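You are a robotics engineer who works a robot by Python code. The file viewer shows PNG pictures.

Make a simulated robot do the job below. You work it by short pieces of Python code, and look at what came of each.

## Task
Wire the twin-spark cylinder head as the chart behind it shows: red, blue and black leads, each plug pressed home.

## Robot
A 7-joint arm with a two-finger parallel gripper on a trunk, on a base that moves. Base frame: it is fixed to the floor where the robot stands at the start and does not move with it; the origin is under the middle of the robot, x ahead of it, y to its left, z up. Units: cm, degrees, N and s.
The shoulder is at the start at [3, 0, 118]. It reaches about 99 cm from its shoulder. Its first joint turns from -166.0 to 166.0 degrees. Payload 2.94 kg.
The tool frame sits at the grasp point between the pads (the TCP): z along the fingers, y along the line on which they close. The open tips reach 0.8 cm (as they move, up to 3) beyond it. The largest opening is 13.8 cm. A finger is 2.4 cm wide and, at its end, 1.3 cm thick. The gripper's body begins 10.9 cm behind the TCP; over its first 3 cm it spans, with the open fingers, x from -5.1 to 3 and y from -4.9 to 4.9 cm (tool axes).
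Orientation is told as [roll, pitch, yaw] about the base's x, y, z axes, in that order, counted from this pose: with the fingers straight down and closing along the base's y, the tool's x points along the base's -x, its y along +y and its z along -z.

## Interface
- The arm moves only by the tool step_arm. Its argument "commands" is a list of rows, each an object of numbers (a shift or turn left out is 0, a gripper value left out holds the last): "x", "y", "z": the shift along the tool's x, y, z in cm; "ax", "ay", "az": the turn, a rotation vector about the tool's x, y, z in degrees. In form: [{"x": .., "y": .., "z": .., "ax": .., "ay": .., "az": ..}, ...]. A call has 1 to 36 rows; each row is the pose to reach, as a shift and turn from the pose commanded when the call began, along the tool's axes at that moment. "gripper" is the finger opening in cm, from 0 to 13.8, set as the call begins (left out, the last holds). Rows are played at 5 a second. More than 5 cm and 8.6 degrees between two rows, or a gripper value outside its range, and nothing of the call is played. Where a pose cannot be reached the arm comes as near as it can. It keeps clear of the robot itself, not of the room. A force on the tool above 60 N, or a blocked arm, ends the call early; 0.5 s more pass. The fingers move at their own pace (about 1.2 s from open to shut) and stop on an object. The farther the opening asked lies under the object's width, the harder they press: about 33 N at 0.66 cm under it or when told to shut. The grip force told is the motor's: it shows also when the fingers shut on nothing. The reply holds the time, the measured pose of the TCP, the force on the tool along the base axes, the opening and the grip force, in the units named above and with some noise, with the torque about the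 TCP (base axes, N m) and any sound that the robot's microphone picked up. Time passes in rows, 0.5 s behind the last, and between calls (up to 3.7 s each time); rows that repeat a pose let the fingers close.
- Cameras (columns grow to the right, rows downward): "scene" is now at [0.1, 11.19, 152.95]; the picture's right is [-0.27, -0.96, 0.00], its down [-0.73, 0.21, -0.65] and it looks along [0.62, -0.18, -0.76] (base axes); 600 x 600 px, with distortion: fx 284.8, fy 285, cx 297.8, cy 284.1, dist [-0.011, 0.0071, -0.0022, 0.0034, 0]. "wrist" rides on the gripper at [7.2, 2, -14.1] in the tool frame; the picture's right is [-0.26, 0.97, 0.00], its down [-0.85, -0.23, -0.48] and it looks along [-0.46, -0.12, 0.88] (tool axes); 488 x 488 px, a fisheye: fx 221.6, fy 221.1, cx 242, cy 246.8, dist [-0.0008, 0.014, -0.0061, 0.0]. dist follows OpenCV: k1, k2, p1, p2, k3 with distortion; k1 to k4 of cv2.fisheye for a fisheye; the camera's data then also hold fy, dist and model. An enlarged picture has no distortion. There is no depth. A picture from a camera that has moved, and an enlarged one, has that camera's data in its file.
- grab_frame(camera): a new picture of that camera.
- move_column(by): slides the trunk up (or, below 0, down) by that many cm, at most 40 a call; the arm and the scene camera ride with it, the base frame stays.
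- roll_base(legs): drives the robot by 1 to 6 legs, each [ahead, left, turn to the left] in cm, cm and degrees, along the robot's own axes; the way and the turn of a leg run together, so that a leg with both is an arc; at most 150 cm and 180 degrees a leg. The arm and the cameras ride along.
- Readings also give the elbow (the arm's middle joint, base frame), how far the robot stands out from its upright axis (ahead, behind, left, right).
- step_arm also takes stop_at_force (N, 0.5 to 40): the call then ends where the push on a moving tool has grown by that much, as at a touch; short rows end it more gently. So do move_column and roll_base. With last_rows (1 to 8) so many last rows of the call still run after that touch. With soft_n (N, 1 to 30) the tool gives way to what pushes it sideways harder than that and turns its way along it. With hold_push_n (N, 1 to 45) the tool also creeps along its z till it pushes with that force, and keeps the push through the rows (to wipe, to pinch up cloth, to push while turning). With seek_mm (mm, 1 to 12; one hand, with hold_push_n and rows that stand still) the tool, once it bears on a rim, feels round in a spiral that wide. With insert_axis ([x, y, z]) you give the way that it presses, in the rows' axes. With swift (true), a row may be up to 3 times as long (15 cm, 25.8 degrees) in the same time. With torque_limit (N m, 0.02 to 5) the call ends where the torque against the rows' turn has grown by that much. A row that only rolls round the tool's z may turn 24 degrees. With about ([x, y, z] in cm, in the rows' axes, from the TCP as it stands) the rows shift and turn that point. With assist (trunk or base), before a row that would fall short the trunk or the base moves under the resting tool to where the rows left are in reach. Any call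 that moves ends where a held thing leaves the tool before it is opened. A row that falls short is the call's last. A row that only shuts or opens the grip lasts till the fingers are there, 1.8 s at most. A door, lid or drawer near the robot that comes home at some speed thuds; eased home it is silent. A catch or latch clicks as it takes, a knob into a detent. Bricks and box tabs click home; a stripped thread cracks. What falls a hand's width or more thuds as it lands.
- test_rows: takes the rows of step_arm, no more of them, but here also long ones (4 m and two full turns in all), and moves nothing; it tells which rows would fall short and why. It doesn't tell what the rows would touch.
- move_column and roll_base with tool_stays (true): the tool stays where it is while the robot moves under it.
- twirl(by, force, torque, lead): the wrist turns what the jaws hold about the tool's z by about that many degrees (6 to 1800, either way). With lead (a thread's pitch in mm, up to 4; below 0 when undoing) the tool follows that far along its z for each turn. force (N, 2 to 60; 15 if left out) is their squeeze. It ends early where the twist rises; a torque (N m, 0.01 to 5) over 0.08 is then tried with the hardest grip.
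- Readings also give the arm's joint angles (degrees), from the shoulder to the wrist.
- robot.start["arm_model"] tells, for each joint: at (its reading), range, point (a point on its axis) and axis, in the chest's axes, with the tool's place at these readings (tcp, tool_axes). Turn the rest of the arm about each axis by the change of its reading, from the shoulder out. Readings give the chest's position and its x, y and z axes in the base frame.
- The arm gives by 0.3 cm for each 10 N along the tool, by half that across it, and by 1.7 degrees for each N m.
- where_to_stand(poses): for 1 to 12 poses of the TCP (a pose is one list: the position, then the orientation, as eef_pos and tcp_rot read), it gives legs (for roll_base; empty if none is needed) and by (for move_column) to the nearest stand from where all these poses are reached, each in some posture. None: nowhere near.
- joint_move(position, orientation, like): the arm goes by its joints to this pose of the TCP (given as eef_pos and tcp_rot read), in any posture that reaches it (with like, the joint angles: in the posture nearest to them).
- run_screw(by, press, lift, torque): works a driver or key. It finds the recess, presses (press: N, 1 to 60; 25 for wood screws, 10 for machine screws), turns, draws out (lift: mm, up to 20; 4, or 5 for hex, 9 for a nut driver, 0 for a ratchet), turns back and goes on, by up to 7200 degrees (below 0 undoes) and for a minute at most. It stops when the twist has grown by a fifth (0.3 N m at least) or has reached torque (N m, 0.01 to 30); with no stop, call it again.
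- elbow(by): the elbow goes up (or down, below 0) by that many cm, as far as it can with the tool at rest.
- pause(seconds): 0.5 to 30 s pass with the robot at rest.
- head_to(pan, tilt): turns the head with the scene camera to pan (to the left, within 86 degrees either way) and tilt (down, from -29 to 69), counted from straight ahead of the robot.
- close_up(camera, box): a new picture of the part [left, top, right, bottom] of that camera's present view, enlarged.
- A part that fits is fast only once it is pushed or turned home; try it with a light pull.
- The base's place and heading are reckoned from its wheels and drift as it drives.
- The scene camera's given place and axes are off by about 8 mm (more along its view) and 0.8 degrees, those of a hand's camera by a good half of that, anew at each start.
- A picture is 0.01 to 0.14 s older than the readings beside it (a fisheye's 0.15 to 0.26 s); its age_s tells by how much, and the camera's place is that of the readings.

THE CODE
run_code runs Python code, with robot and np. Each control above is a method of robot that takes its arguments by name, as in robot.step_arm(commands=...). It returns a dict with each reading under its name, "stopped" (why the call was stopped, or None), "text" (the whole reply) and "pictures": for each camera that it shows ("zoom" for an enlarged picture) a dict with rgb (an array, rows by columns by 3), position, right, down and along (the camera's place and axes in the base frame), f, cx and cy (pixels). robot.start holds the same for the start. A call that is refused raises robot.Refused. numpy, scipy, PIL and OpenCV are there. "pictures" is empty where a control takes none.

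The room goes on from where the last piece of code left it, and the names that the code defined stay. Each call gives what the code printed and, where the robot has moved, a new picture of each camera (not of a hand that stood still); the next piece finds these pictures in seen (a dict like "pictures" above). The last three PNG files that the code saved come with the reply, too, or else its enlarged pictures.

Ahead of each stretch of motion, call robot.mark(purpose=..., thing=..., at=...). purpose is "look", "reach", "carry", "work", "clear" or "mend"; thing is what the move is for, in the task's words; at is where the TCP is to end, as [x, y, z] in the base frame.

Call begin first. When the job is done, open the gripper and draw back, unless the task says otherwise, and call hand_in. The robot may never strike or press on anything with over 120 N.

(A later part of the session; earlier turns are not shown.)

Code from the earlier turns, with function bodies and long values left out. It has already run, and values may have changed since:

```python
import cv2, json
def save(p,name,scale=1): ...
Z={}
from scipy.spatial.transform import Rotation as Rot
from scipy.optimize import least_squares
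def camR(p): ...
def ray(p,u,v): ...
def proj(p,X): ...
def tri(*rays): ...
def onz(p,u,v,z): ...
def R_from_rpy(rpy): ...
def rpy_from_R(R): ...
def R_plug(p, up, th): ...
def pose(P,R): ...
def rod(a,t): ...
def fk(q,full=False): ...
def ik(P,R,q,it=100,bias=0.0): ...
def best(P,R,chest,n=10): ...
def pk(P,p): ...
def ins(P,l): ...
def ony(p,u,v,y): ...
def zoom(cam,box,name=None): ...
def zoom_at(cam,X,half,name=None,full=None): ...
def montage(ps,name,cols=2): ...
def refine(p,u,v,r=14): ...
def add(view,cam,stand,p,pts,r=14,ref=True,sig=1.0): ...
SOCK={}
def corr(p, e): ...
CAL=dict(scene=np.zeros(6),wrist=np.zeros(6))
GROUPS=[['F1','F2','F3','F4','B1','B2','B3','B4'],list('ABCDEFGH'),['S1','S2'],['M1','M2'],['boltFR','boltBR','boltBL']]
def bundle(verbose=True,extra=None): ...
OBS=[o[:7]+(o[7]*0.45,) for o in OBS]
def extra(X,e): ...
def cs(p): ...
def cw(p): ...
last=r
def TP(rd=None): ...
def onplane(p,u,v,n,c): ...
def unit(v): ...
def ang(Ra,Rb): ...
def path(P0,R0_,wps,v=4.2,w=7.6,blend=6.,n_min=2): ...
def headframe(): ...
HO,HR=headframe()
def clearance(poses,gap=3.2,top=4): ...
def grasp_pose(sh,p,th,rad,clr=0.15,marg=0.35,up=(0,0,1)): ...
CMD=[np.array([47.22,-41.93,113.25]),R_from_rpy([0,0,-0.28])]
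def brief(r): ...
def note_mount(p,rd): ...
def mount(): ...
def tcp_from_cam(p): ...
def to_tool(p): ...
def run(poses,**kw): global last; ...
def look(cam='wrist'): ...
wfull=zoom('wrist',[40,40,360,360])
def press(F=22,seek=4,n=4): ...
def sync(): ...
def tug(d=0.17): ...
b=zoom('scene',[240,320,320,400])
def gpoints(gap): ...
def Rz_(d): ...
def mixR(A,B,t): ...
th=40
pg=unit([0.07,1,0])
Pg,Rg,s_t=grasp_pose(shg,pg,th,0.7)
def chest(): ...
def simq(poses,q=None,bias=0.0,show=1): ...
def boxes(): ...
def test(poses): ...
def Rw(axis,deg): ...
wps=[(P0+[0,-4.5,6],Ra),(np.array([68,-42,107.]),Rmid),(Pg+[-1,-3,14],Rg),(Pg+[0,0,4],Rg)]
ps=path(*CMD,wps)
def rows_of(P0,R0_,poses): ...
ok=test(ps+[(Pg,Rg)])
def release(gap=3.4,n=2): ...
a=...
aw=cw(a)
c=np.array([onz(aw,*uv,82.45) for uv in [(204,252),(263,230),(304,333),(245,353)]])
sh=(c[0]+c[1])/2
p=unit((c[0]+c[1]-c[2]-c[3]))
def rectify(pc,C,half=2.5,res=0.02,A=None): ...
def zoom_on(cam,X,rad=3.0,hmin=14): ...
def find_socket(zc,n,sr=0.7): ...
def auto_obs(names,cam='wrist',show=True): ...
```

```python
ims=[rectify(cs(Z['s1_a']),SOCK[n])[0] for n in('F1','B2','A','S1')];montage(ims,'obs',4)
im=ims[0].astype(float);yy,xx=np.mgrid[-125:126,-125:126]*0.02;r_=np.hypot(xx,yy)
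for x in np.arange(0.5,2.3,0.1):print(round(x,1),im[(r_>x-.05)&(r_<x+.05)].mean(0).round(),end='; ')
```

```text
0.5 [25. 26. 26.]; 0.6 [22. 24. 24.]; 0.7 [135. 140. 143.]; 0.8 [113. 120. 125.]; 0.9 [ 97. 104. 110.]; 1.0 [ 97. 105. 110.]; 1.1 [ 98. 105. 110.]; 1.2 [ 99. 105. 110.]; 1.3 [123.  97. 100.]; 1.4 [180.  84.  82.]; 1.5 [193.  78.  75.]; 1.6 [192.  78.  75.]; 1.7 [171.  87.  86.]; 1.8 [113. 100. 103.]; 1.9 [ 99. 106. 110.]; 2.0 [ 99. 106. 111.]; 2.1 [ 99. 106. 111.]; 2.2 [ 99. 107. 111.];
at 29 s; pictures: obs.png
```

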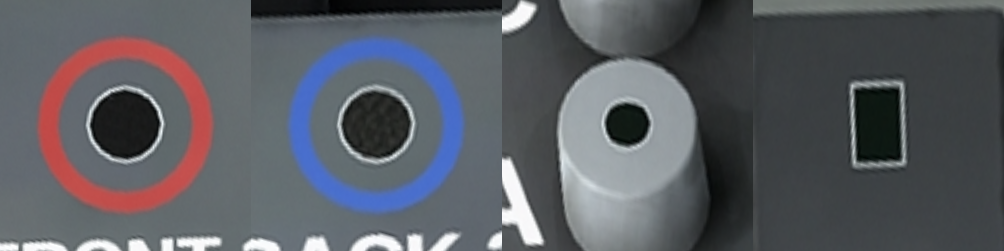

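```python
def find_socket(zc,n,sr=0.7):
    res=0.02;im,back=rectify(zc,SOCK[n],2.8,res);f=im.astype(np.float32);N=im.shape[0];c=(N-1)//2
    k=102;yy,xx=np.mgrid[-k:k+1,-k:k+1]*res;r=np.hypot(xx,yy)
    if len(n)==1: sig=-f.mean(2);pos=(r<0.41)&(r>0.2);neg=(r>0.41)&(r<0.7)
    elif n[0] in 'FB':
        sig=f[...,0]-f[...,1] if n[0]=='F' else f[...,2]-f[...,0];pos=(r>1.33)&(r<1.75);neg=((r>1.1)&(r<1.33))|((r>1.75)&(r<1.98))
    else:
        a=np.arctan2(HR[1,0],HR[0,0]);X=-yy;Y=-xx;lx=np.abs(X*np.cos(a)+Y*np.sin(a))-0.82;ly=np.abs(-X*np.sin(a)+Y*np.cos(a))-0.48;d=np.maximum(lx,ly)
        sig=f.mean(2);pos=np.abs(d)<0.04;neg=(np.abs(d)>0.08)&(np.abs(d)<0.2)
    t=(pos/pos.sum()-neg/neg.sum()).astype(np.float32);s=cv2.GaussianBlur(cv2.filter2D(sig,-1,t),(0,0),1.5)
    m=int(sr/res);w=s[c-m:c+m+1,c-m:c+m+1]
    top=w>=w.max()-abs(w.max())*0.03;jj,ii=np.nonzero(top);u,v=ii.mean()+c-m,jj.mean()+c-m
    im=im.copy();cv2.drawMarker(im,(c,c),(255,0,0),0,10,1);cv2.drawMarker(im,(int(round(u)),int(round(v))),(0,255,0),1,14,1);cv2.putText(im,n,(5,22),0,.7,(255,255,0),2)
    return back(u,v),float(w.max()),im
o=auto_obs(['F1','F2','F3','B1','B2'])
b=zoom('scene',[255,320,335,400]);save(b,'b.png')
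```

```text
F1 0 [-0.17  0.47]; F2 25 [-0.35 -0.7 ]; F3 77 [-0.41 -0.45]; B1 0 [-0.51  0.15]; B2 18 [-0.7 -0.7];
at 29 s; pictures: obs.png, b.png
```

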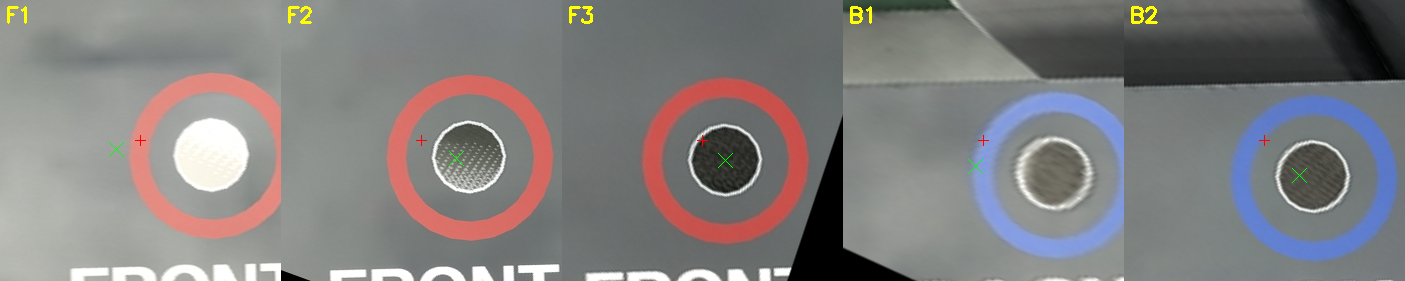

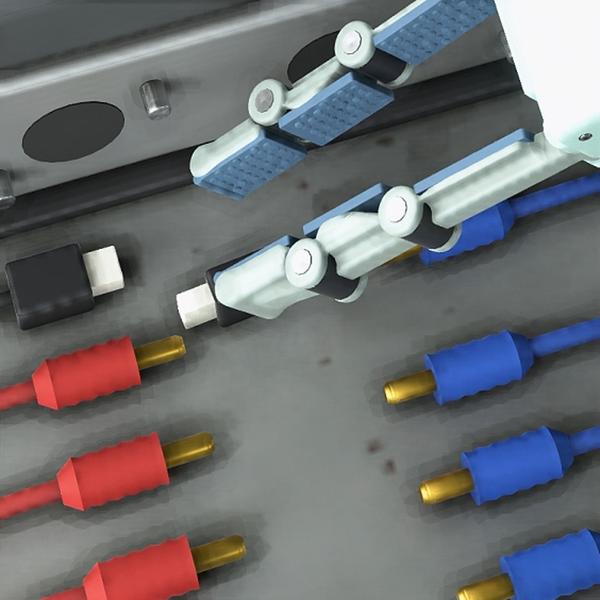

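```python
def find_socket(zc,n,sr=1.0):
    res=0.02;im,back=rectify(zc,SOCK[n],2.1+sr,res);f=im.astype(np.float32);N=im.shape[0];c=(N-1)//2
    k=102;yy,xx=np.mgrid[-k:k+1,-k:k+1]*res;r=np.hypot(xx,yy)
    if len(n)==1: sig=-f.mean(2);pos=(r<0.41)&(r>0.2);neg=(r>0.41)&(r<0.7)
    elif n[0] in 'FB':
        sig=f[...,0]-f[...,1] if n[0]=='F' else f[...,2]-f[...,0];pos=(r>1.33)&(r<1.75);neg=((r>1.1)&(r<1.33))|((r>1.75)&(r<1.98))
    else:
        a=np.arctan2(HR[1,0],HR[0,0]);X=-yy;Y=-xx;lx=np.abs(X*np.cos(a)+Y*np.sin(a))-0.82;ly=np.abs(-X*np.sin(a)+Y*np.cos(a))-0.48;d=np.maximum(lx,ly)
        sig=f.mean(2);pos=np.abs(d)<0.04;neg=(np.abs(d)>0.08)&(np.abs(d)<0.2)
    t=(pos/pos.sum()-neg/neg.sum()).astype(np.float32);s=cv2.GaussianBlur(cv2.filter2D(sig,-1,t),(0,0),2.5)
    m=int(sr/res);w=s[c-m:c+m+1,c-m:c+m+1]
    top=w>=w.max()-abs(w.max())*0.05;jj,ii=np.nonzero(top);u,v=ii.mean()+c-m,jj.mean()+c-m
    im=im.copy();cv2.drawMarker(im,(c,c),(255,0,0),0,10,1);cv2.drawMarker(im,(int(round(u)),int(round(v))),(0,255,0),1,14,2);cv2.putText(im,n,(5,22),0,.7,(255,255,0),2)
    return back(u,v),float(w.max()),cv2.resize(im,(220,220),interpolation=cv2.INTER_AREA)
def auto_obs(names,cam='wrist',show=True,sr=1.0):
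    vid='%s%.1f'%(cam,last['clock']);out={};ims=[]
    for n in names:
        z=zoom_on(cam,SOCK[n],2.0+sr)
        if z is None: print(n,'out',end='; ');continue
        zc=corr(z,CAL[cam]);X,sc,im=find_socket(zc,n,sr);u,v=proj(zc,X);ims.append(im)
        out[n]=(vid,cam,1,{k:x for k,x in z.items() if k!='rgb'},n,u,v,max(0.5,0.03*z['f']/np.linalg.norm(X-zc['position'])));print(n,round(sc),(X-SOCK[n])[:2],end='; ')
    print()
    if show and ims:montage(ims,'obs',min(5,len(ims)))
    return out
o=auto_obs(['F1','F2','F3','B1','B2'],sr=1.8)
OBS+=list(o.values())
from scipy.sparse import lil_matrix
def bundle(verbose=True,extra=extra):
    names=sorted({o[4] for o in OBS if o[4] in SOCK});views=sorted({o[0] for o in OBS})
    X0=[SOCK[n] for n in names];ob=[o for o in OBS if o[4] in names]
    ni=np.array([names.index(o[4]) for o in ob]);vi=np.array([views.index(o[0]) for o in ob]);ci=np.array([o[1]=='wrist' for o in ob]).astype(int);st=np.array([o[2] for o in ob])
    Rc=np.array([camR(o[3]) for o in ob]);Pc=np.array([o[3]['position'] for o in ob],float)
    dl=np.array([camR(o[3]).T@ray(o[3],o[5],o[6])[1] for o in ob]);sg=np.array([o[7]/o[3]['f']*(dl[k,2] if o[3].get('model') is None else 1) for k,o in enumerate(ob)])
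    nv=len(views);vs=np.array([[.1,.1,.1,.15,.15,.15] if v[0]=='w' else [.05,.05,.05,.07,.07,.07] for v in views])
    def res(x):
        e=x[:12].reshape(2,6);od=x[12:15];ve=x[15:15+6*nv].reshape(nv,6);X=x[15+6*nv:].reshape(-1,3)
        E=e[ci]+ve[vi]
        Xw=X[ni].copy();Rz=Rot.from_rotvec([0,0,np.radians(od[2])]).as_matrix()
        Xw[st==0]=Xw[st==0]@Rz.T+[od[0],od[1],0]
        c=np.einsum('nji,nj->ni',Rc,Xw-Pc)-E[:,:3]
        c=Rot.from_rotvec(-np.radians(E[:,3:])).apply(c);c/=np.linalg.norm(c,axis=1)[:,None]
        r=[((c-dl)/sg[:,None]).ravel(),e[0]/[.6,.6,.9,.6,.6,.6],e[1]/[.35,.35,.5,.35,.35,.35],od/[.5,.5,.4],(ve/vs).ravel()]
        for g in GROUPS:
            z=np.array([X[names.index(n),2] for n in g if n in names]);r.append((z-z.mean())/0.02)
        if extra: r.append(extra(dict(zip(names,X)),e))
        return np.concatenate(r)
    x0=np.r_[CAL['scene'],CAL['wrist'],np.zeros(3+6*nv),np.ravel(X0)]
    s=least_squares(res,x0,loss='soft_l1',f_scale=2.5);x=s.x
    cov=np.sqrt(np.diag(np.linalg.inv(s.jac.T@s.jac)))
    CAL['scene']=x[:6];CAL['wrist']=x[6:12]
    X=x[15+6*nv:].reshape(-1,3);sd=cov[15+6*nv:].reshape(-1,3)
    print('mean shift',(X-np.array(X0)).mean(0))
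    for n,a in zip(names,X):SOCK[n]=a
    rr=np.linalg.norm(res(x)[:3*len(ob)].reshape(-1,3),axis=1)
    print('rms',np.sqrt((rr**2).mean()).round(2),'worst',[(ob[k][0],ob[k][4],round(float(rr[k]),1)) for k in np.argsort(-rr)[:4]])
    print('scene',x[:6],cov[:6]);print('wrist',x[6:12],cov[6:12])
    if verbose: print({n:list(np.round(a,2).tolist()) for n,a in zip(names,X)},sd.mean(0))
    global HO,HR;HO,HR=headframe()
    return dict(zip(views,x[15:15+6*nv].reshape(nv,6)))
import os,glob;print(sorted(glob.glob('*'))[-30:])
```

```text
F1 57 [-0.3  -1.44]; F2 68 [-0.35 -0.95]; F3 71 [-0.41 -0.46]; B1 51 [-0.7  -1.46]; B2 68 [-0.75 -0.98]; 
['M.png', 'a.png', 'b.png', 'body.png', 'chart.png', 'cl.png', 'coil.png', 'ends.png', 'head.png', 'left.png', 'm1.png', 'm2.png', 'm3.png', 'now.json', 'obs.png', 'pics', 'pl.png', 'printed.txt', 'right.png', 'w0.png', 'wl.png', 'wmid.png', 'wr.png']
at 29 s; pictures: obs.png
```

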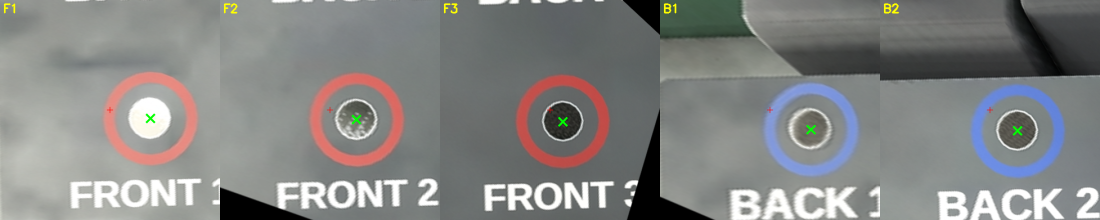

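```python
t=zoom('wrist',[180,150,300,270]);t={k:v for k,v in t.items() if k!='rgb'}
for k in('position','right','down','along'):t[k]=wfull[k]
OBS.append(('wM2','wrist',1,t,'M2',212.7,165.0,1.0))
wf={k:v for k,v in wfull.items() if k!='rgb'}
OBS+=[('wM2','wrist',1,wf,'M1',384,285.5,0.7),('wM2','wrist',1,wf,'boltFR',430,172.5,1.2),('wM2','wrist',1,wf,'boltBR',171.5,265,1.2)]
ve=bundle();print(ve)
aw=cw(a)
for z in (82.45,82.2):
    c=np.array([onz(aw,*uv,z) for uv in [(204,252),(263,230),(304,333),(245,353)]]);print(c.mean(0),np.linalg.norm(c[0]-c[1]),np.linalg.norm(c[1]-c[2]))
bs=cs(b)
print(tri(ray(aw,177,222),ray(bs,184,346)),tri(ray(aw,203,209),ray(bs,181,312)),tri(ray(aw,234,197),ray(bs,176,294)))
save(a,'a.png')
```

```text
mean shift [ 0.01 -0.07 -0.28]
rms 0.45 worst [('s0', 'boltBR', 1.7), ('w1', 'boltBR', 1.5), ('w0', 'B3', 1.3), ('w1', 'F1', 1.1)]
scene [ 0.46  0.41  0.31 -0.05  0.71 -0.03] [0.24 0.2  0.15 0.12 0.18 0.17]
wrist [ 0.16 -0.18  0.03  0.26 -0.13  0.07] [0.1  0.1  0.18 0.12 0.13 0.19]
{'A': [84.02, 2.93, 93.55], 'B': [84.16, -1.88, 93.55], 'B1': [76.02, 2.81, 92.56], 'B2': [76.3, -7.18, 92.56], 'B3': [76.58, -17.17, 92.56], 'B4': [76.86, -27.18, 92.56], 'C': [88.42, 3.04, 93.55], 'D': [88.57, -1.76, 93.55], 'E': [84.73, -22.07, 93.55], 'F': [84.87, -26.88, 93.55], 'F1': [68.23, 2.6, 92.56], 'F2': [68.5, -7.39, 92.56], 'F3': [68.79, -17.39, 92.56], 'F4': [69.05, -27.39, 92.56], 'G': [89.14, -21.96, 93.55], 'H': [89.27, -26.76, 93.55], 'M1': [69.89, -40.4, 86.04], 'M2': [75.9, -40.24, 86.04], 'S1': [88.05, -8.88, 92.05], 'S2': [88.22, -14.88, 92.05], 'boltBL': [90.54, 11.98, 81.17], 'boltBR': [92.07, -46.65, 81.17], 'boltFR': [65.08, -47.35, 81.17]} [0.11 0.15 0.17]
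{'s0': array([ 0.01,  0.02,  0.01,  0.  , -0.  , -0.  ]), 's1': array([-0.  , -0.01, -0.01, -0.  ,  0.01,  0.  ]), 'w0': array([ 0.02, -0.  ,  0.03, -0.01, -0.04,  0.01]), 'w1': array([ 0.04,  0.1 ,  0.09,  0.02, -0.03,  0.09]), 'wM2': array([ 0.05, -0.08, -0.  ,  0.05,  0.03,  0.03]), 'wrist29.4': array([-0.11, -0.03, -0.12, -0.01,  0.01, -0.12])}
[ 57.75 -12.55  82.45] 1.4069969605450086 2.5934619560289502
[ 57.73 -12.45  82.2 ] 1.4256107296848541 2.627771981904065
(array([56.19, -9.61, 80.83]), [0.07, 0.07]) (array([57.04, -9.82, 81.61]), [0.01, 0.01]) (array([57.8 , -9.79, 81.6 ]), [0.03, 0.03])
at 29 s; pictures: a.png
```

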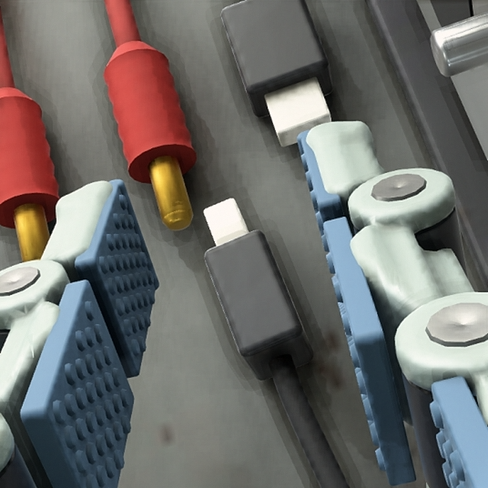

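```python
ZT=79.97;TIP=2.8
ctr=c.mean(0);shg=ctr+pg*1.35;shg[2]=ZT+1.1
Pg,Rg,s_t=grasp_pose(shg,pg,th,1.1,clr=0.2);print(Pg,s_t,clearance([(Pg,Rg)],2.8))
CMD[0]=CMD[0]+np.array([0.1,0.1,-0.1])
robot.mark(purpose='reach',thing='black lead, other plug',at=[float(x) for x in Pg])
r=run(path(*CMD,[(Pg,Rg)],v=1.2),gripper=2.9)
if abs(r['wrist_force'][2])<3 and not r['stopped']:
    r=run([(Pg,Rg)]*2,gripper=0.0)
w=look();Pc,Rc=tcp_from_cam(w);print(Pc-CMD[0],rpy_from_R(Rc))
a=zoom('wrist',[195,185,295,285]);look('scene');b=zoom('scene',[260,330,320,390]);montage([a,b],'m1')
```

```text
[ 57.59 -14.36  82.89] [0.71 0.   3.67] [((0.2, 0), ('finger', 'table')), ((0.5, 0), ('body', 'studs')), ((0.9, 0), ('finger', 'studs')), ((1.8, 0), ('body', 'block'))]
t 30.6 P [57.64, -14.33, 82.78] rpy [-0.1, 50.1, -94.0] F [-1.8, -0.2, 4.3] gap 2.85 0.0 q [ 44.  57.  10. 124.  51.  44.   6.] err [ 0.05  0.03 -0.11] 0.14 chest [24.12, -15.16, 117.96]
  > joints allow a turn about the tool's z of: [180.0, -280.0]
[-0.08  0.14 -0.03] [ -0.13  50.24 -94.03]
at 31 s; pictures: scene, wrist, m1.png
```

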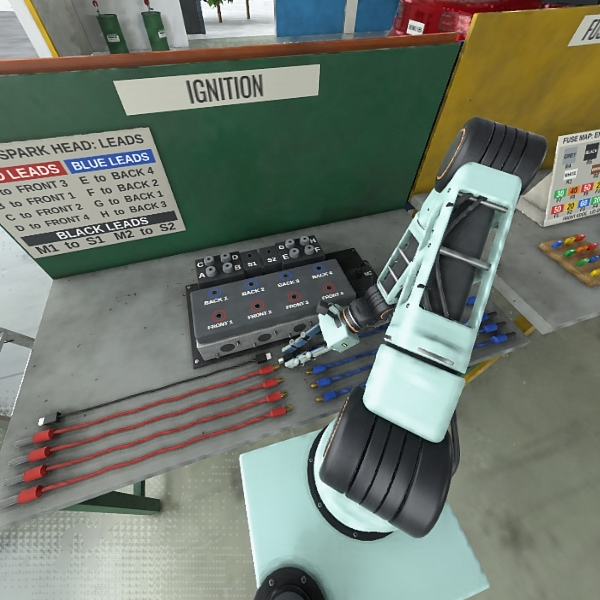

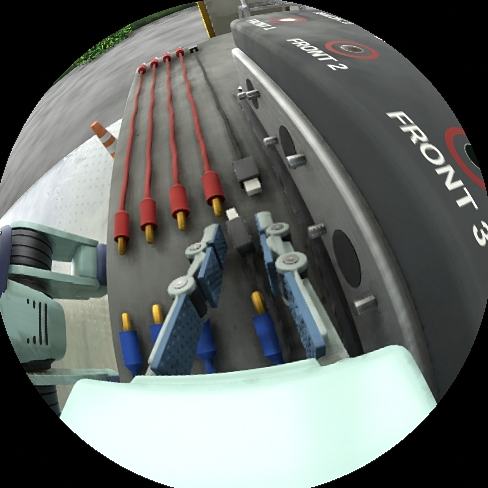

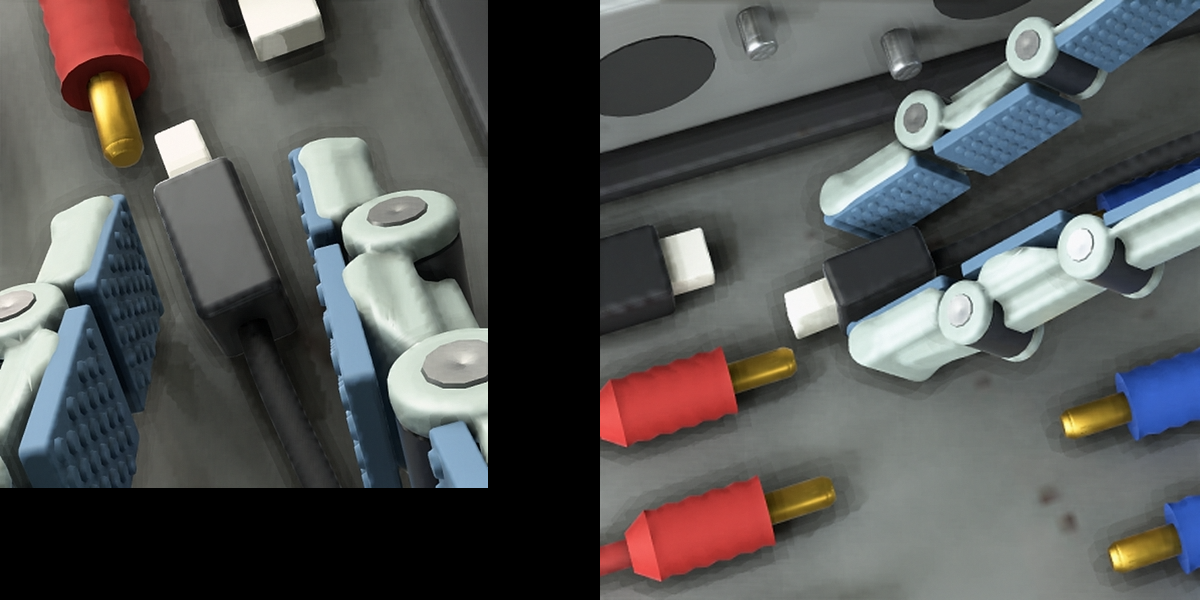

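```python
print(last['ft_torque'])
F=np.array(last['wrist_force']);Tq=np.array(last['ft_torque']);print('lever cm',100*np.cross(F,Tq)/(F@F))
Pg=Pg+[0,0,0.2]
r=run([(Pg,Rg)]*3,gripper=0.0);print(r['ft_torque'])
w=look();Pc,Rc=tcp_from_cam(w);print(Pc-CMD[0],rpy_from_R(Rc))
a=zoom('wrist',[195,185,295,285]);look('scene');b=zoom('scene',[260,330,320,390]);montage([a,b],'m1')
```

```text
[0.11, 0.03, 0.0]
lever cm [-0.59  2.17 -0.15]
t 31.3 P [57.73, -14.39, 82.95] rpy [-0.1, 49.8, -94.2] F [0.0, -0.1, -0.2] gap 1.55 32.7 q [ 44.  56.  10. 124.  51.  43.   7.] err [ 0.14 -0.03 -0.14] 0.24 chest [24.14, -15.14, 117.95]
  > mean force: [0.35, 0.09, 0.12]
  > joints allow a turn about the tool's z of: [180.0, -280.0]
[0.01, -0.01, -0.01]
[ 0.08  0.08 -0.23] [ -0.08  49.95 -94.1 ]
at 31 s; pictures: scene, wrist, m1.png
```

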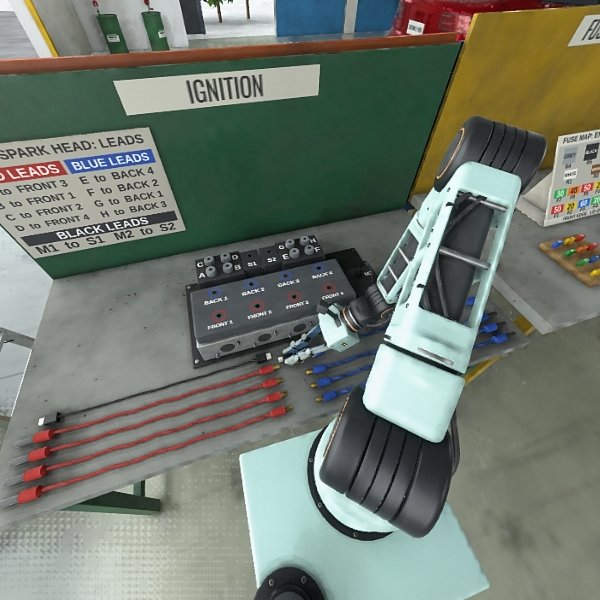

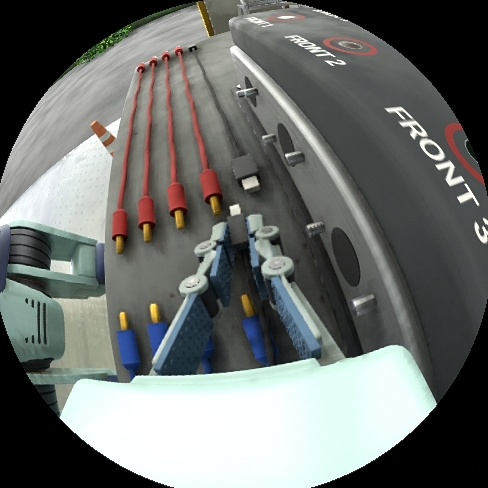

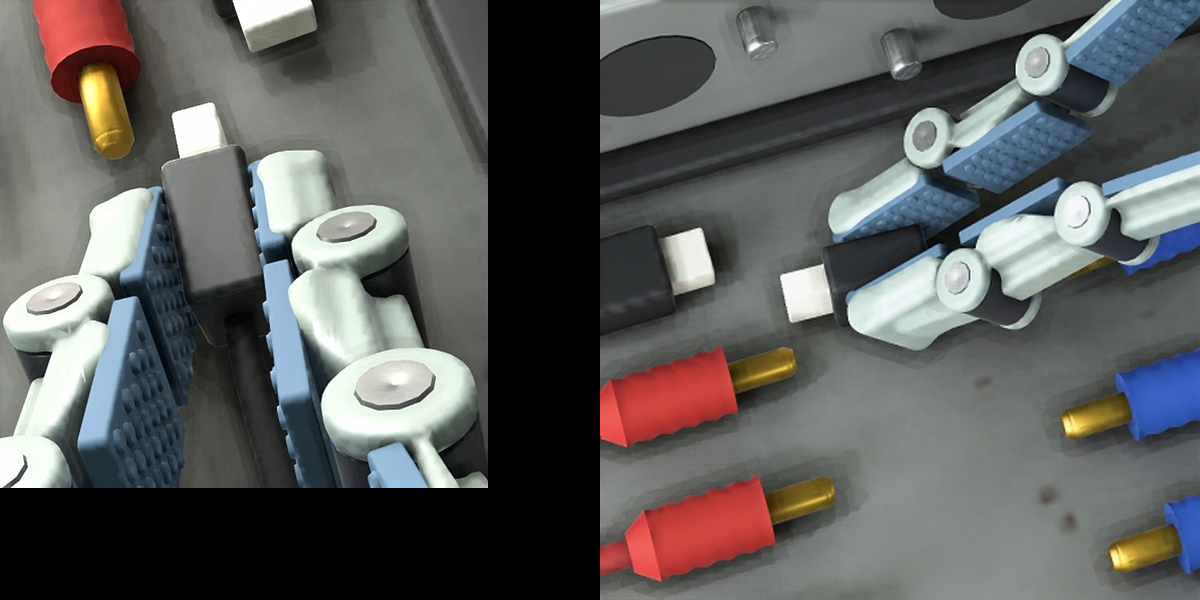

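```python
ZT=80.0;TIP=2.95
aw=cw(a);bs=cs(b)
c=np.array([onz(aw,*uv,82.2) for uv in [(162,164),(243,143),(259,288),(188,305)]]);print(c,np.linalg.norm(c[0]-c[1]),np.linalg.norm(c[1]-c[2]))
k1=tri(ray(aw,171,112),ray(bs,183,285));k2=tri(ray(aw,216,102),ray(bs,180,273));print(k1,k2)
tip=(k1[0]+k2[0])/2-[0,0,.7];sh=(c[0]+c[1])/2-[0,0,1.1]
tip_t=Rc.T@(tip-Pc);s_t=Rc.T@(sh-Pc);print(tip_t,s_t);tip_t[1]=0;s_t[1]=0
Ri=R_plug([0,0,-1],-HR[:,0],th);Ph=SOCK['S2']+[0,0,2.0]-Ri@tip_t
wps=[(CMD[0]+[-1.5,0,9],Rg),(np.array([60,-16,106.]),mixR(Rg,Ri,0.3)),(np.array([80,-17,110.]),mixR(Rg,Ri,0.8)),(Ph+[2,0,6],Ri),(Ph,Ri)]
ps=path(*CMD,wps);print(len(ps),clearance(ps[1:],1.5),clearance([(SOCK['S2']-Ri@s_t,Ri)],1.5));qs=simq(ps,show=3)
test(ps)
```

```text
[[ 57.24 -11.05  82.2 ]
 [ 58.68 -11.15  82.2 ]
 [ 58.28 -13.82  82.2 ]
 [ 57.09 -13.73  82.2 ]] 1.448157407447342 2.6991332945936715
(array([57.68, -9.87, 82.01]), [0.12, 0.12]) (array([58.37, -9.82, 81.61]), [0.03, 0.03])
[1.52 0.04 4.53] [0.71 0.07 3.57]
22 [((2.5, 0), ('finger', 'studs')), ((3.4, 20), ('finger', 'sens')), ((3.5, 20), ('finger', 'coilR')), ((3.7, 20), ('finger', 'towR'))] [((0.2, 0), ('finger', 'sens')), ((0.9, 0), ('finger', 'coilR')), ((3.0, 0), ('finger', 'towR')), ((6.5, 0), ('finger', 'head'))]
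0 [ 57. -14.  85.] [ 44.  53.  10. 126.  50.  45.   8.] 0.0 elbow [ 50. -36. 137.]
3 [ 57. -15.  95.] [ 42.  32.  10. 133.  45.  51.  14.] 0.0 elbow [ 44. -29. 147.]
6 [ 59. -16. 103.] [ 37.  12.  12. 132.  37.  54.  16.] 0.0 elbow [ 36. -21. 152.]
9 [ 65. -16. 107.] [ 32.   7.  15. 126.  29.  49.  14.] 0.0 elbow [ 34. -19. 153.]
12 [ 73. -17. 109.] [ 27.   9.  18. 120.  19.  38.  11.] 0.0 elbow [ 36. -18. 153.]
15 [ 80. -17. 109.] [ 22.  13.  19. 116.   7.  25.   7.] 0.0 elbow [ 38. -18. 152.]
18 [ 88. -15. 105.] [  6.  24.   6. 115. -12.   3.  11.] 0.0 elbow [ 45. -17. 150.]
21 [ 86. -15.  98.] [ -1.  30.  -2. 119. -12.  -9.  11.] 0.0 elbow [ 48. -15. 148.]
TEST: every row is in reach
at 32 s; pictures: scene, wrist
```

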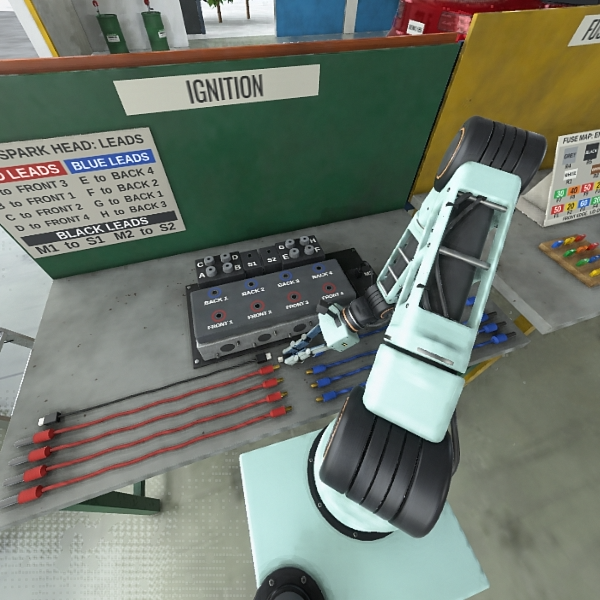

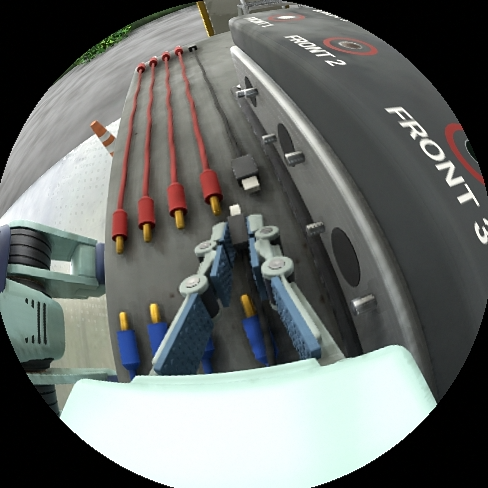

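```python
robot.mark(purpose='carry',thing='black lead plug to S2',at=[float(x) for x in SOCK['S2']-Ri@s_t])
r=run(ps)
w=look();Pc,Rc=tcp_from_cam(w);print(Pc-CMD[0],ang(Rc,CMD[1]))
look('scene');a=zoom('wrist',[180,150,300,270]);b=zoom('scene',[230,200,410,380]);montage([a,b],'m1')
o=auto_obs(['S2','S1','E','F','G','H','A','B','D','B3'])
```

```text
t 36.4 P [86.55, -15.09, 98.23] rpy [0.2, -40.2, 1.5] F [0.3, -0.1, -0.2] gap 1.53 32.9 q [  0.  30.   0. 119.  -9.  -9.   7.] err [ 0.07 -0.16 -0.27] 0.26 chest [24.14, -15.15, 117.95]
  > joints allow a turn about the tool's z of: [300.0, -300.0]
[-0.04 -0.22 -0.14] 0.26953538854630943
S2 48 [-0.36  0.01]; S1 49 [-0.36 -0.01]; E 114 [-0.38  0.04]; F 104 [-0.4   0.08]; G 96 [-0.44  0.06]; H 91 [-0.46  0.1 ]; A 109 [-0.28  0.  ]; B 99 [-0.3  0. ]; D 92 [-0.33 -0.02]; B3 75 [-0.32 -0.01];
at 36 s; pictures: scene, wrist, m1.png, obs.png
```

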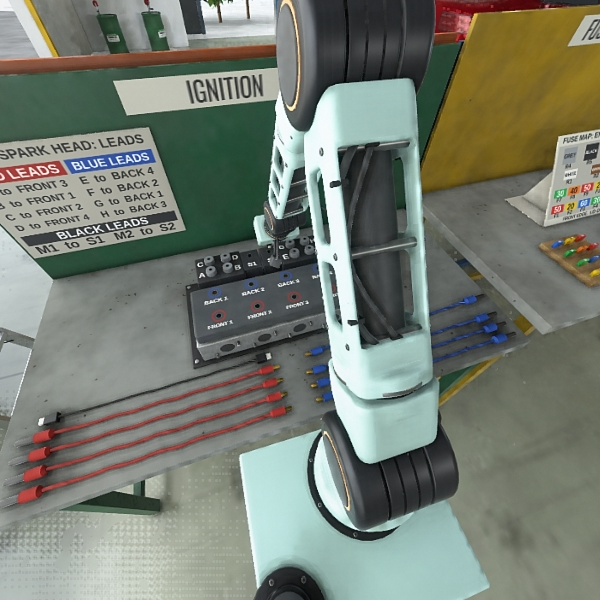

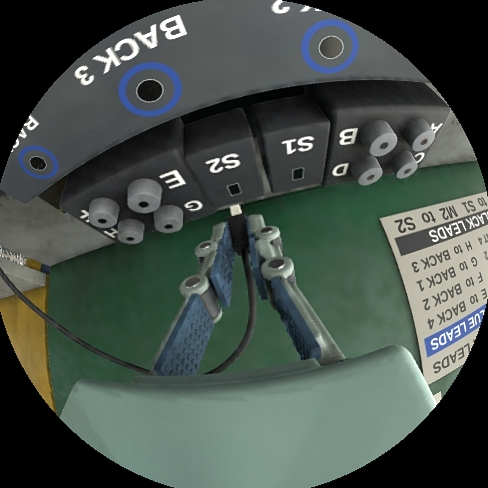

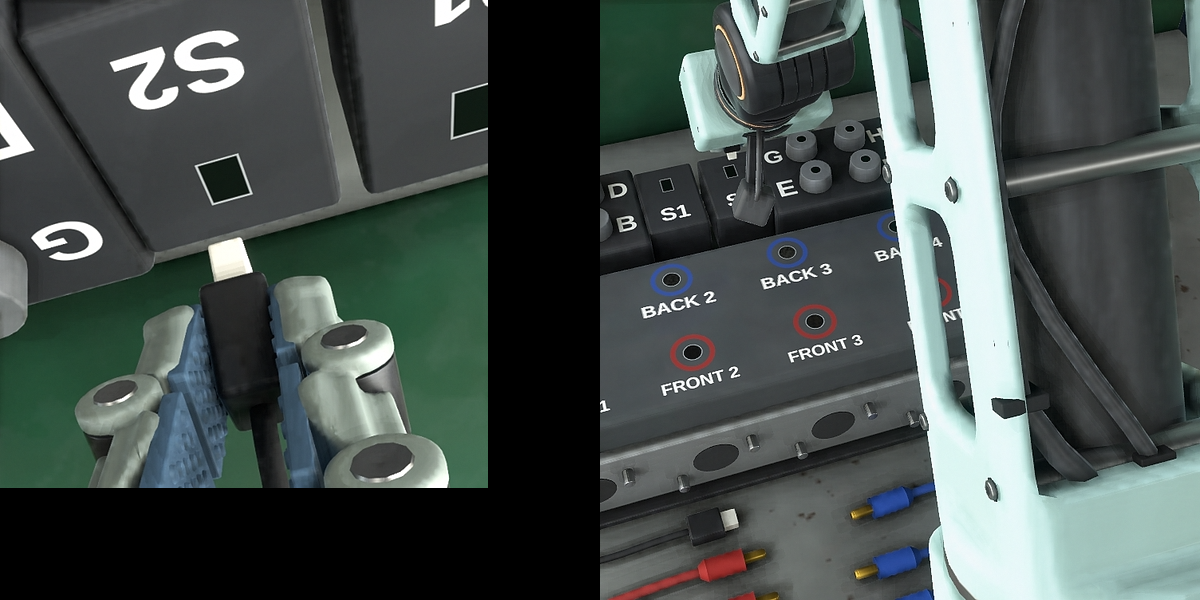

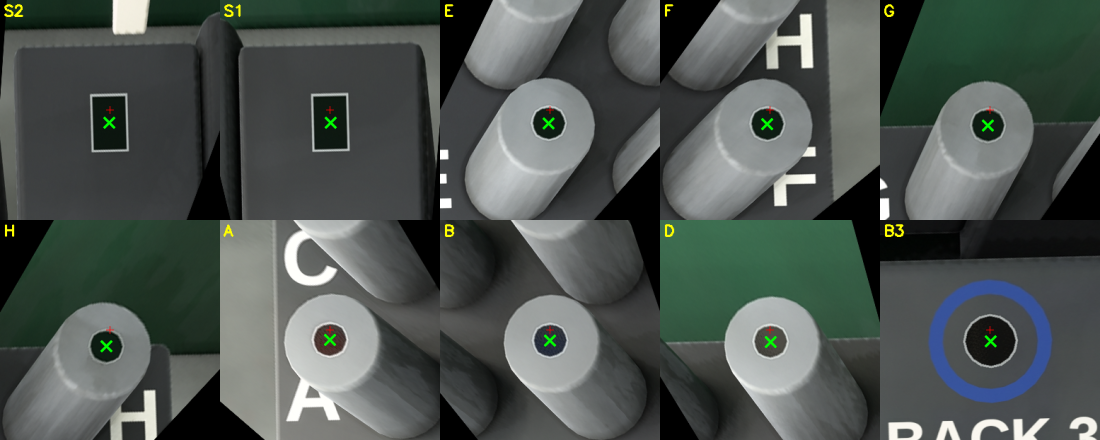

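```python
OBS+=list(o.values());ve=bundle();vid=list(o.values())[0][0];print(ve)
def cwv(p,vid): return corr(p,CAL['wrist']+ve[vid])
av=cwv(a,vid);at=to_tool(a)
t_=np.radians(th);pa=np.array([np.sin(t_),0,np.cos(t_)]);ua=np.array([np.cos(t_),0,-np.sin(t_)]);print('u',tip_t@ua,s_t@ua)
u0=s_t@ua
k=[onplane(at,*uv,ua,u0+0.7) for uv in[(208,243),(241,237)]];k2=[onplane(at,*uv,ua,u0+1.1) for uv in[(200,288),(266,272)]];print(k,k2)
def tool2world(X,av,at): return av['position']+camR(av)@(camR(at).T@(X-at['position']))
tipw=tool2world(np.mean(k,0)-0.7*ua,av,at);print('tip',tipw,'socket',SOCK['S2'],SOCK['S2']-tipw)
b=zoom_at('scene',SOCK['S2']+[0,0,1],10);bs=cs(b);montage([b],'m1',1);print(proj(bs,tipw),proj(bs,SOCK['S2']))
```

```text
mean shift [-0.05  0.09 -0.11]
rms 0.43 worst [('s0', 'boltBR', 1.7), ('w1', 'boltBR', 1.5), ('w0', 'B3', 1.3), ('w1', 'F1', 1.1)]
scene [ 0.5   0.46  0.37 -0.09  0.64 -0.09] [0.2  0.17 0.13 0.11 0.13 0.12]
wrist [ 0.21 -0.23  0.2   0.23 -0.09 -0.02] [0.09 0.09 0.12 0.1  0.11 0.13]
{'A': [83.96, 3.02, 93.44], 'B': [84.1, -1.78, 93.44], 'B1': [75.96, 2.89, 92.45], 'B2': [76.25, -7.1, 92.44], 'B3': [76.54, -17.09, 92.45], 'B4': [76.83, -27.09, 92.44], 'C': [88.35, 3.13, 93.44], 'D': [88.5, -1.66, 93.43], 'E': [84.68, -21.97, 93.44], 'F': [84.83, -26.78, 93.44], 'F1': [68.18, 2.67, 92.44], 'F2': [68.46, -7.32, 92.44], 'F3': [68.75, -17.31, 92.45], 'F4': [69.03, -27.32, 92.44], 'G': [89.09, -21.85, 93.44], 'H': [89.23, -26.65, 93.44], 'M1': [69.86, -40.31, 85.95], 'M2': [75.86, -40.14, 85.95], 'S1': [87.98, -8.78, 91.94], 'S2': [88.16, -14.78, 91.94], 'boltBL': [90.44, 12.08, 81.07], 'boltBR': [92.03, -46.51, 81.07], 'boltFR': [65.07, -47.26, 81.07]} [0.1  0.1  0.12]
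{'s0': array([ 0.  ,  0.01,  0.01,  0.01, -0.  , -0.01]), 's1': array([-0.  , -0.01, -0.01, -0.01,  0.01,  0.01]), 'w0': array([ 0.02, -0.  ,  0.01, -0.  , -0.02,  0.03]), 'w1': array([ 0.02,  0.08,  0.06,  0.06, -0.  ,  0.12]), 'wM2': array([ 0.04, -0.11, -0.02,  0.08,  0.02,  0.04]), 'wrist29.4': array([-0.16,  0.01, -0.14,  0.01, -0.03, -0.12]), 'wrist36.4': array([ 0.08,  0.  ,  0.08, -0.1 ,  0.02, -0.06])}
u -1.74142054305193 -1.752864960687524
[array([ 2.06, -0.31,  4.09]), array([2.01, 0.45, 4.04])] [array([ 1.51, -0.59,  2.82]), array([1.5 , 0.87, 2.8 ])]
tip [ 88.32 -14.96  93.95] socket [ 88.16 -14.78  91.94] [-0.15  0.18 -2.01]
[230.07 224.36] [229.8  303.53]
at 36 s; pictures: m1.png
```

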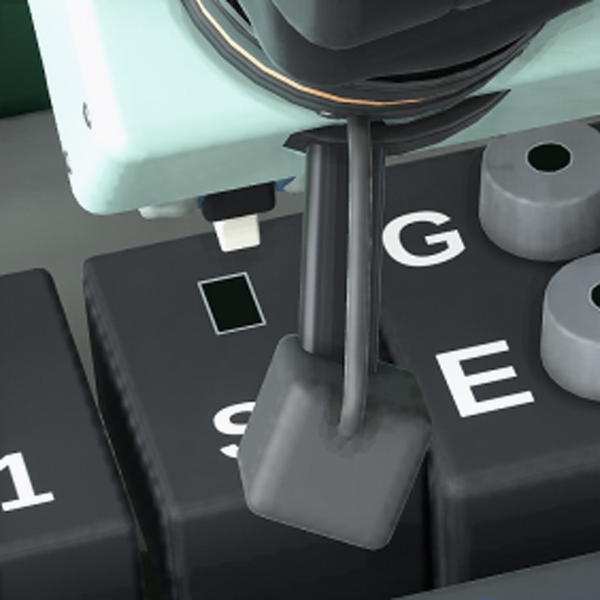

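```python
k1=tri(ray(bs,241,248),ray(av,224.5,240));print(k1,k1[0]+[.7,0,0])
tipw=(tipw+k1[0]+[.7,0,0])/2;d=SOCK['S2']-tipw;print(d)
def sync_meas():
    w=look();Pc,Rc=tcp_from_cam(w);P,R=TP()
    CMD[:]=[(P+Pc)/2,Rot.from_matrix(np.array([R,Rc])).mean().as_matrix()]
def insert(d,what,F=22,seek=3,depth=1.3,stand=0.25):
    P0,R=CMD[0].copy(),CMD[1].copy();P1=P0+d+[0,0,stand]
    robot.mark(purpose='work',thing=what,at=[float(x) for x in P0+d-[0,0,depth]])
    r=run([(P0+d*[.7,.7,.35],R),(P1+[0,0,.4],R),(P1,R)])
    r=press(F,seek);sync_meas();print('sank',P0[2]+d[2]-CMD[0][2],'rpy',rpy_from_R(CMD[1]))
    return r
r=insert(d,'black lead plug into S2')
if 'snap' in r['text']: r=tug(0.2)
look();a=zoom('wrist',[190,170,290,270]);save(a,'a.png')
```

```text
(array([ 87.42, -14.97,  94.08]), [0.02, 0.02]) [ 88.12 -14.97  94.08]
[-0.06  0.19 -2.07]
t 37.3 P [86.53, -14.91, 96.6] rpy [0.2, -40.2, 1.4] F [-0.5, -0.6, 0.4] gap 1.53 32.7 q [ -1.  32.  -1. 119.  -8. -12.   7.] err [ 0.1  -0.17 -0.07] 0.25 chest [24.15, -15.15, 117.95]
  > joints allow a turn about the tool's z of: [300.0, -300.0]
t 41.6 P [86.23, -14.9, 95.22] rpy [0.5, -44.9, 1.8] F [-3.9, -1.0, 4.0] gap 1.53 32.6 q [ -1.  35.  -2. 122.  -8. -22.   6.] err [0. 0. 0.] 4.95 chest [23.99, -15.25, 117.94]
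  > mean force: [-2.49, -0.07, 10.41]
  > joints allow a turn about the tool's z of: [300.0, -300.0]
  > the tool went since the first touch: [-0.32, -0.06, -1.02]
  > heard: snap
  > stopped in row 4: it sank and bears again, or is held from two sides; the commanded pose is now the measured one
  STOPPED stopped in row 4: it sank and bears again, or is held from two sides; the commanded pose is now the measured one
sank 1.1775724656379225 rpy [  0.52 -44.93   1.84]
t 42.3 P [86.24, -14.91, 95.23] rpy [0.6, -44.7, 1.9] F [-1.3, 0.2, -2.6] gap 1.53 32.7 q [ -1.  35.  -2. 123.  -8. -22.   6.] err [ 0.06  0.02 -0.22] 0.27 chest [24.15, -15.16, 118.09]
  > mean force: [-1.7, -0.15, -0.37]
  > joints allow a turn about the tool's z of: [300.0, -300.0]
at 42 s; pictures: scene, wrist, a.png
```

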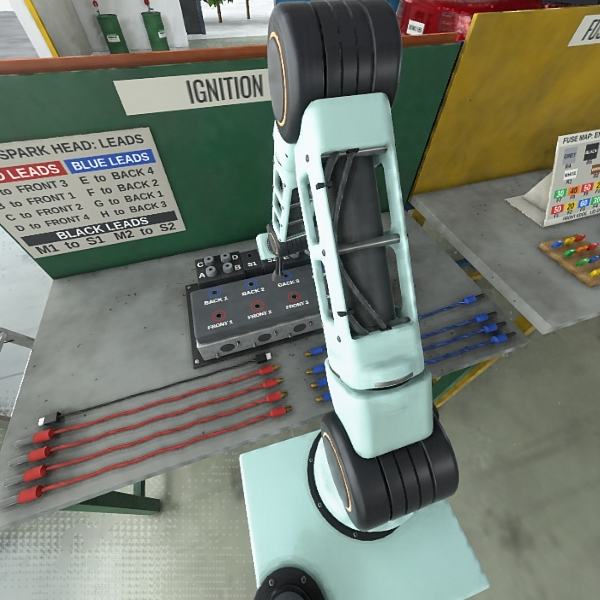

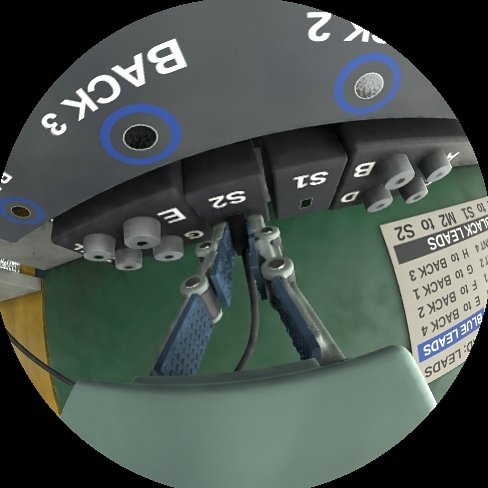

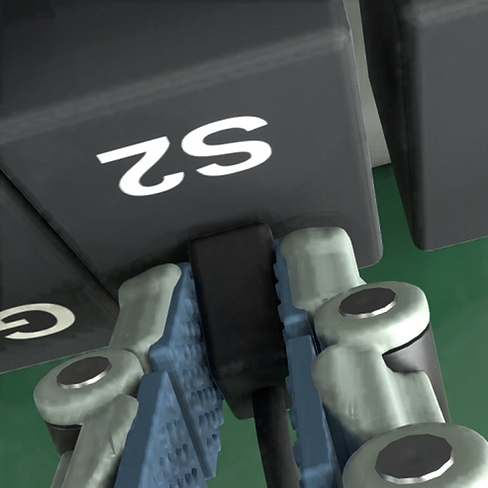

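```python
look('scene');b=zoom('scene',[215,310,295,390]);bs=cs(b);c2=zoom('scene',[15,395,95,475]);cs2=cs(c2)
montage([b,c2],'m1')
sd=cs(Z['s1_d'])
print('KL top',np.array([onz(sd,*uv,81.5) for uv in [(66,179),(126,164),(137,207),(76,222)]]))
print('r1',onz(sd,207,245,81.0),onz(sd,170,256,81.0),onz(sd,100,275,81.0),onz(sd,125,248,81),onz(sd,138,289,81))
```

```text
KL top [[60.6  -4.11 81.5 ]
 [60.57 -6.87 81.5 ]
 [58.38 -6.9  81.5 ]
 [58.44 -4.14 81.5 ]]
r1 [55.98 -9.5  81.  ] [55.94 -7.81 81.  ] [55.95 -4.66 81.  ] [56.87 -5.98 81.  ] [54.86 -6.12 81.  ]
at 42 s; pictures: m1.png
```

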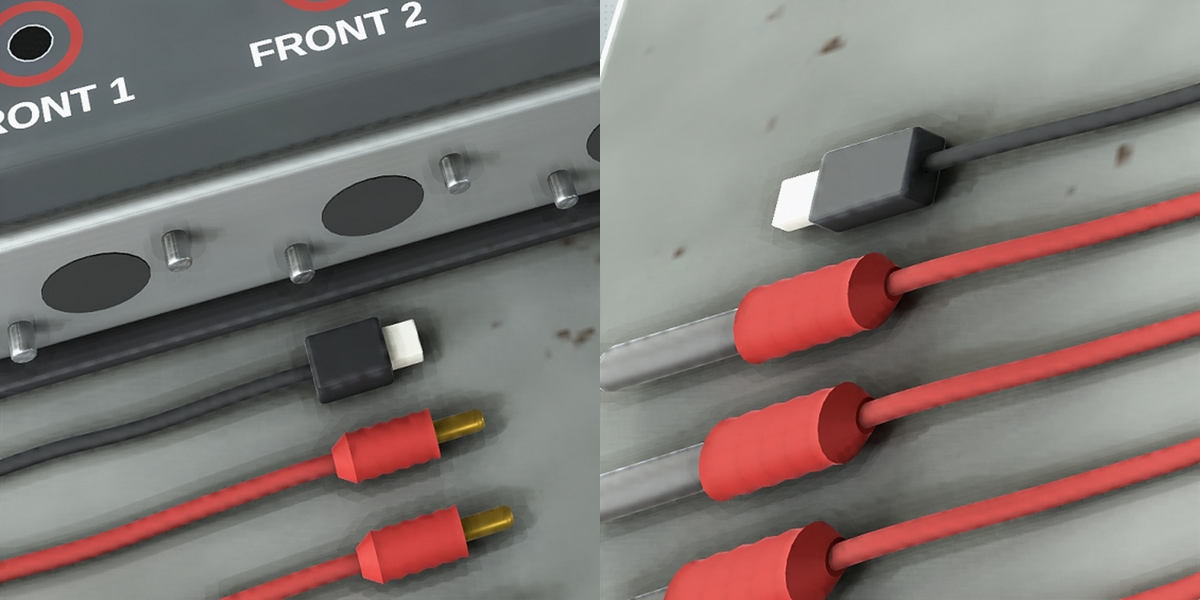

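```python
def H_(X): return HR.T@(np.array(X)-HO)
print('plate bottom edge',H_(onz(bs,400,288,80)),H_(onz(bs,100,375,80)),'top edge',H_(onz(bs,400,276,80.6)))
e0=cs(Z['ends'])
for u,v in [((200,150),(457,181)),((255,172),(565,197)),((113,203),(302,270)),((53,183),(180,257))]:
    o0,d0=ray(e0,*u);X=tri((o0-[.3,0,0],d0),ray(bs,*v));print('stud',X,H_(X[0]))
o0,d0=ray(e0,152,169);X=tri((o0-[.3,0,0],d0),ray(bs,373,205));print('port',H_(X[0]))
# fine finger model
def finger_pts(gap,s):
    h=gap/2;P=[]
    for z in np.arange(TIP,-10.5,-0.5):
        t=1.3 if z>0 else 1.9 
        hh=h if z>-4.5 else h+(z+4.5)/6*(h-1.3)
        for x in(-1.2,0,1.2):
            for y in(hh,hh+t):P.append((x,s*y,z))
    for zc,rr in((-0.8,0.95),(-4.9,1.2)):
        for t in np.arange(0,6.28,.5):
            for x in(-1.4,0,1.4):P.append((x,s*(h+1.25+rr*np.cos(t)),zc+rr*np.sin(t)))
    return np.array(P)
BODY=np.array([(x,y,z) for x in np.linspace(-3,3,5) for y in(-4.9,4.9) for z in np.arange(-10.9,-18,-1)]+[(-5.1,y,z) for y in(-3,3) for z in(-10.9,-14,-17)]+[(5.8*np.cos(t),5.8*np.sin(t),z) for t in np.arange(0,6.28,.5) for z in(-20,-23,-26,-29,-32)])
def dbox(X,lo,hi):
    d=np.maximum(np.array(lo)-X,X-np.array(hi));return (np.linalg.norm(np.maximum(d,0),axis=1)+np.minimum(d.max(1),0)).min()
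def dseg(X,A,B,r):
    A=np.array(A,float);d=np.array(B)-A;t=np.clip((X-A)@d/(d@d),0,1);return (np.linalg.norm(X-A-t[:,None]*d,axis=1)-r).min()
```

```text
plate bottom edge [-6.12  4.56 80.  ] [-6.15 15.82 80.  ] top edge [-5.96  4.47 80.6 ]
stud (array([ 62.32, -10.55,  86.6 ]), [0.08, 0.08]) [-6.23  1.95 86.6 ]
stud (array([ 62.43, -14.54,  83.33]), [0.11, 0.11]) [-6.23 -2.04 83.33]
stud (array([62.22, -4.6 , 83.35]), [0.07, 0.07]) [-6.16  7.9  83.35]
stud (array([62.18, -0.67, 86.43]), [0.08, 0.08]) [-6.09 11.84 86.43]
port [-5.14  4.89 84.66]
at 42 s; pictures: none, as the robot has not moved
```

```python
from scipy.optimize import differential_evolution
STUDS=[(y,z) for c_ in(-15,-5,5,15) for y,z in((c_+3,83.35),(c_-3,86.5))]
def evalKL(v,verbose=False):
    psi,phi,t,gap,dx,dy,dz=v
    p=np.array([np.sin(np.radians(psi)),-np.cos(np.radians(psi)),0]);up=Rw(p,phi)@[0,0,1.]
    Pg,Rg,s=grasp_pose(np.array([59.5,-5.5,80.75])+p*1.4+[dx,dy,dz],p,t,0.75,clr=0.0,up=up)
    d={}
    for sg in(1,-1):
        X=finger_pts(gap,sg)@Rg.T+Pg;Xh=(X-HO)@HR
        d['tab%d'%sg]=X[:,2].min()-80
        d['plate%d'%sg]=dbox(Xh,[-6.1,-36,0],[24,26,80.7]);d['block%d'%sg]=dbox(Xh,[-5.2,-21.8,0],[10,21.8,89])
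        d['stud%d'%sg]=min(dseg(Xh,[-6.0,y,z],[-4,y,z],.42) for y,z in STUDS)
        d['r1%d'%sg]=dseg(X,[55.93,-7.6,81],[55.93,-4.9,81],1.0)+0.15;d['KL%d'%sg]=dbox(X,[58.4,-6.9,80],[60.6,-4.1,81.5])
        d['low%d'%sg]=0.85-(X[:,2].min()-80)
    Xh=(BODY@Rg.T+Pg-HO)@HR;d['body']=min(dbox(Xh,[-6.4,-21.8,0],[10,21.8,89]),dbox(Xh,[-3.7,-21.5,0],[10,21.5,92.5]))-.2
    if verbose:print({k:round(float(x),2) for k,x in d.items()},Pg,Rg[:,2]);return Pg,Rg,s
    return -min(d.values())+0.002*psi+0.004*abs(phi)
s_=differential_evolution(evalKL,[(0,28),(-12,12),(32,48),(2.6,3.8),(-.6,.6),(-.1,.4),(0,.8)],maxiter=60,popsize=10,seed=1,tol=1e-3,polish=False)
print(s_.x,s_.fun);evalKL(s_.x,True)
```

```text
[20.35 -5.87 37.7   2.81  0.28  0.38  0.55] -0.08182096906895067
{'tab1': 0.7, 'plate1': 3.83, 'block1': 4.29, 'stud1': 3.45, 'r11': 0.15, 'KL1': 0.15, 'low1': 0.15, 'tab-1': 0.28, 'plate-1': 0.17, 'block-1': 0.24, 'stud-1': 0.16, 'r1-1': 4.08, 'KL-1': 0.27, 'low-1': 0.57, 'body': 0.26} [59.27 -3.15 83.3 ] [ 0.22 -0.76 -0.61]
at 42 s; pictures: none, as the robot has not moved
```

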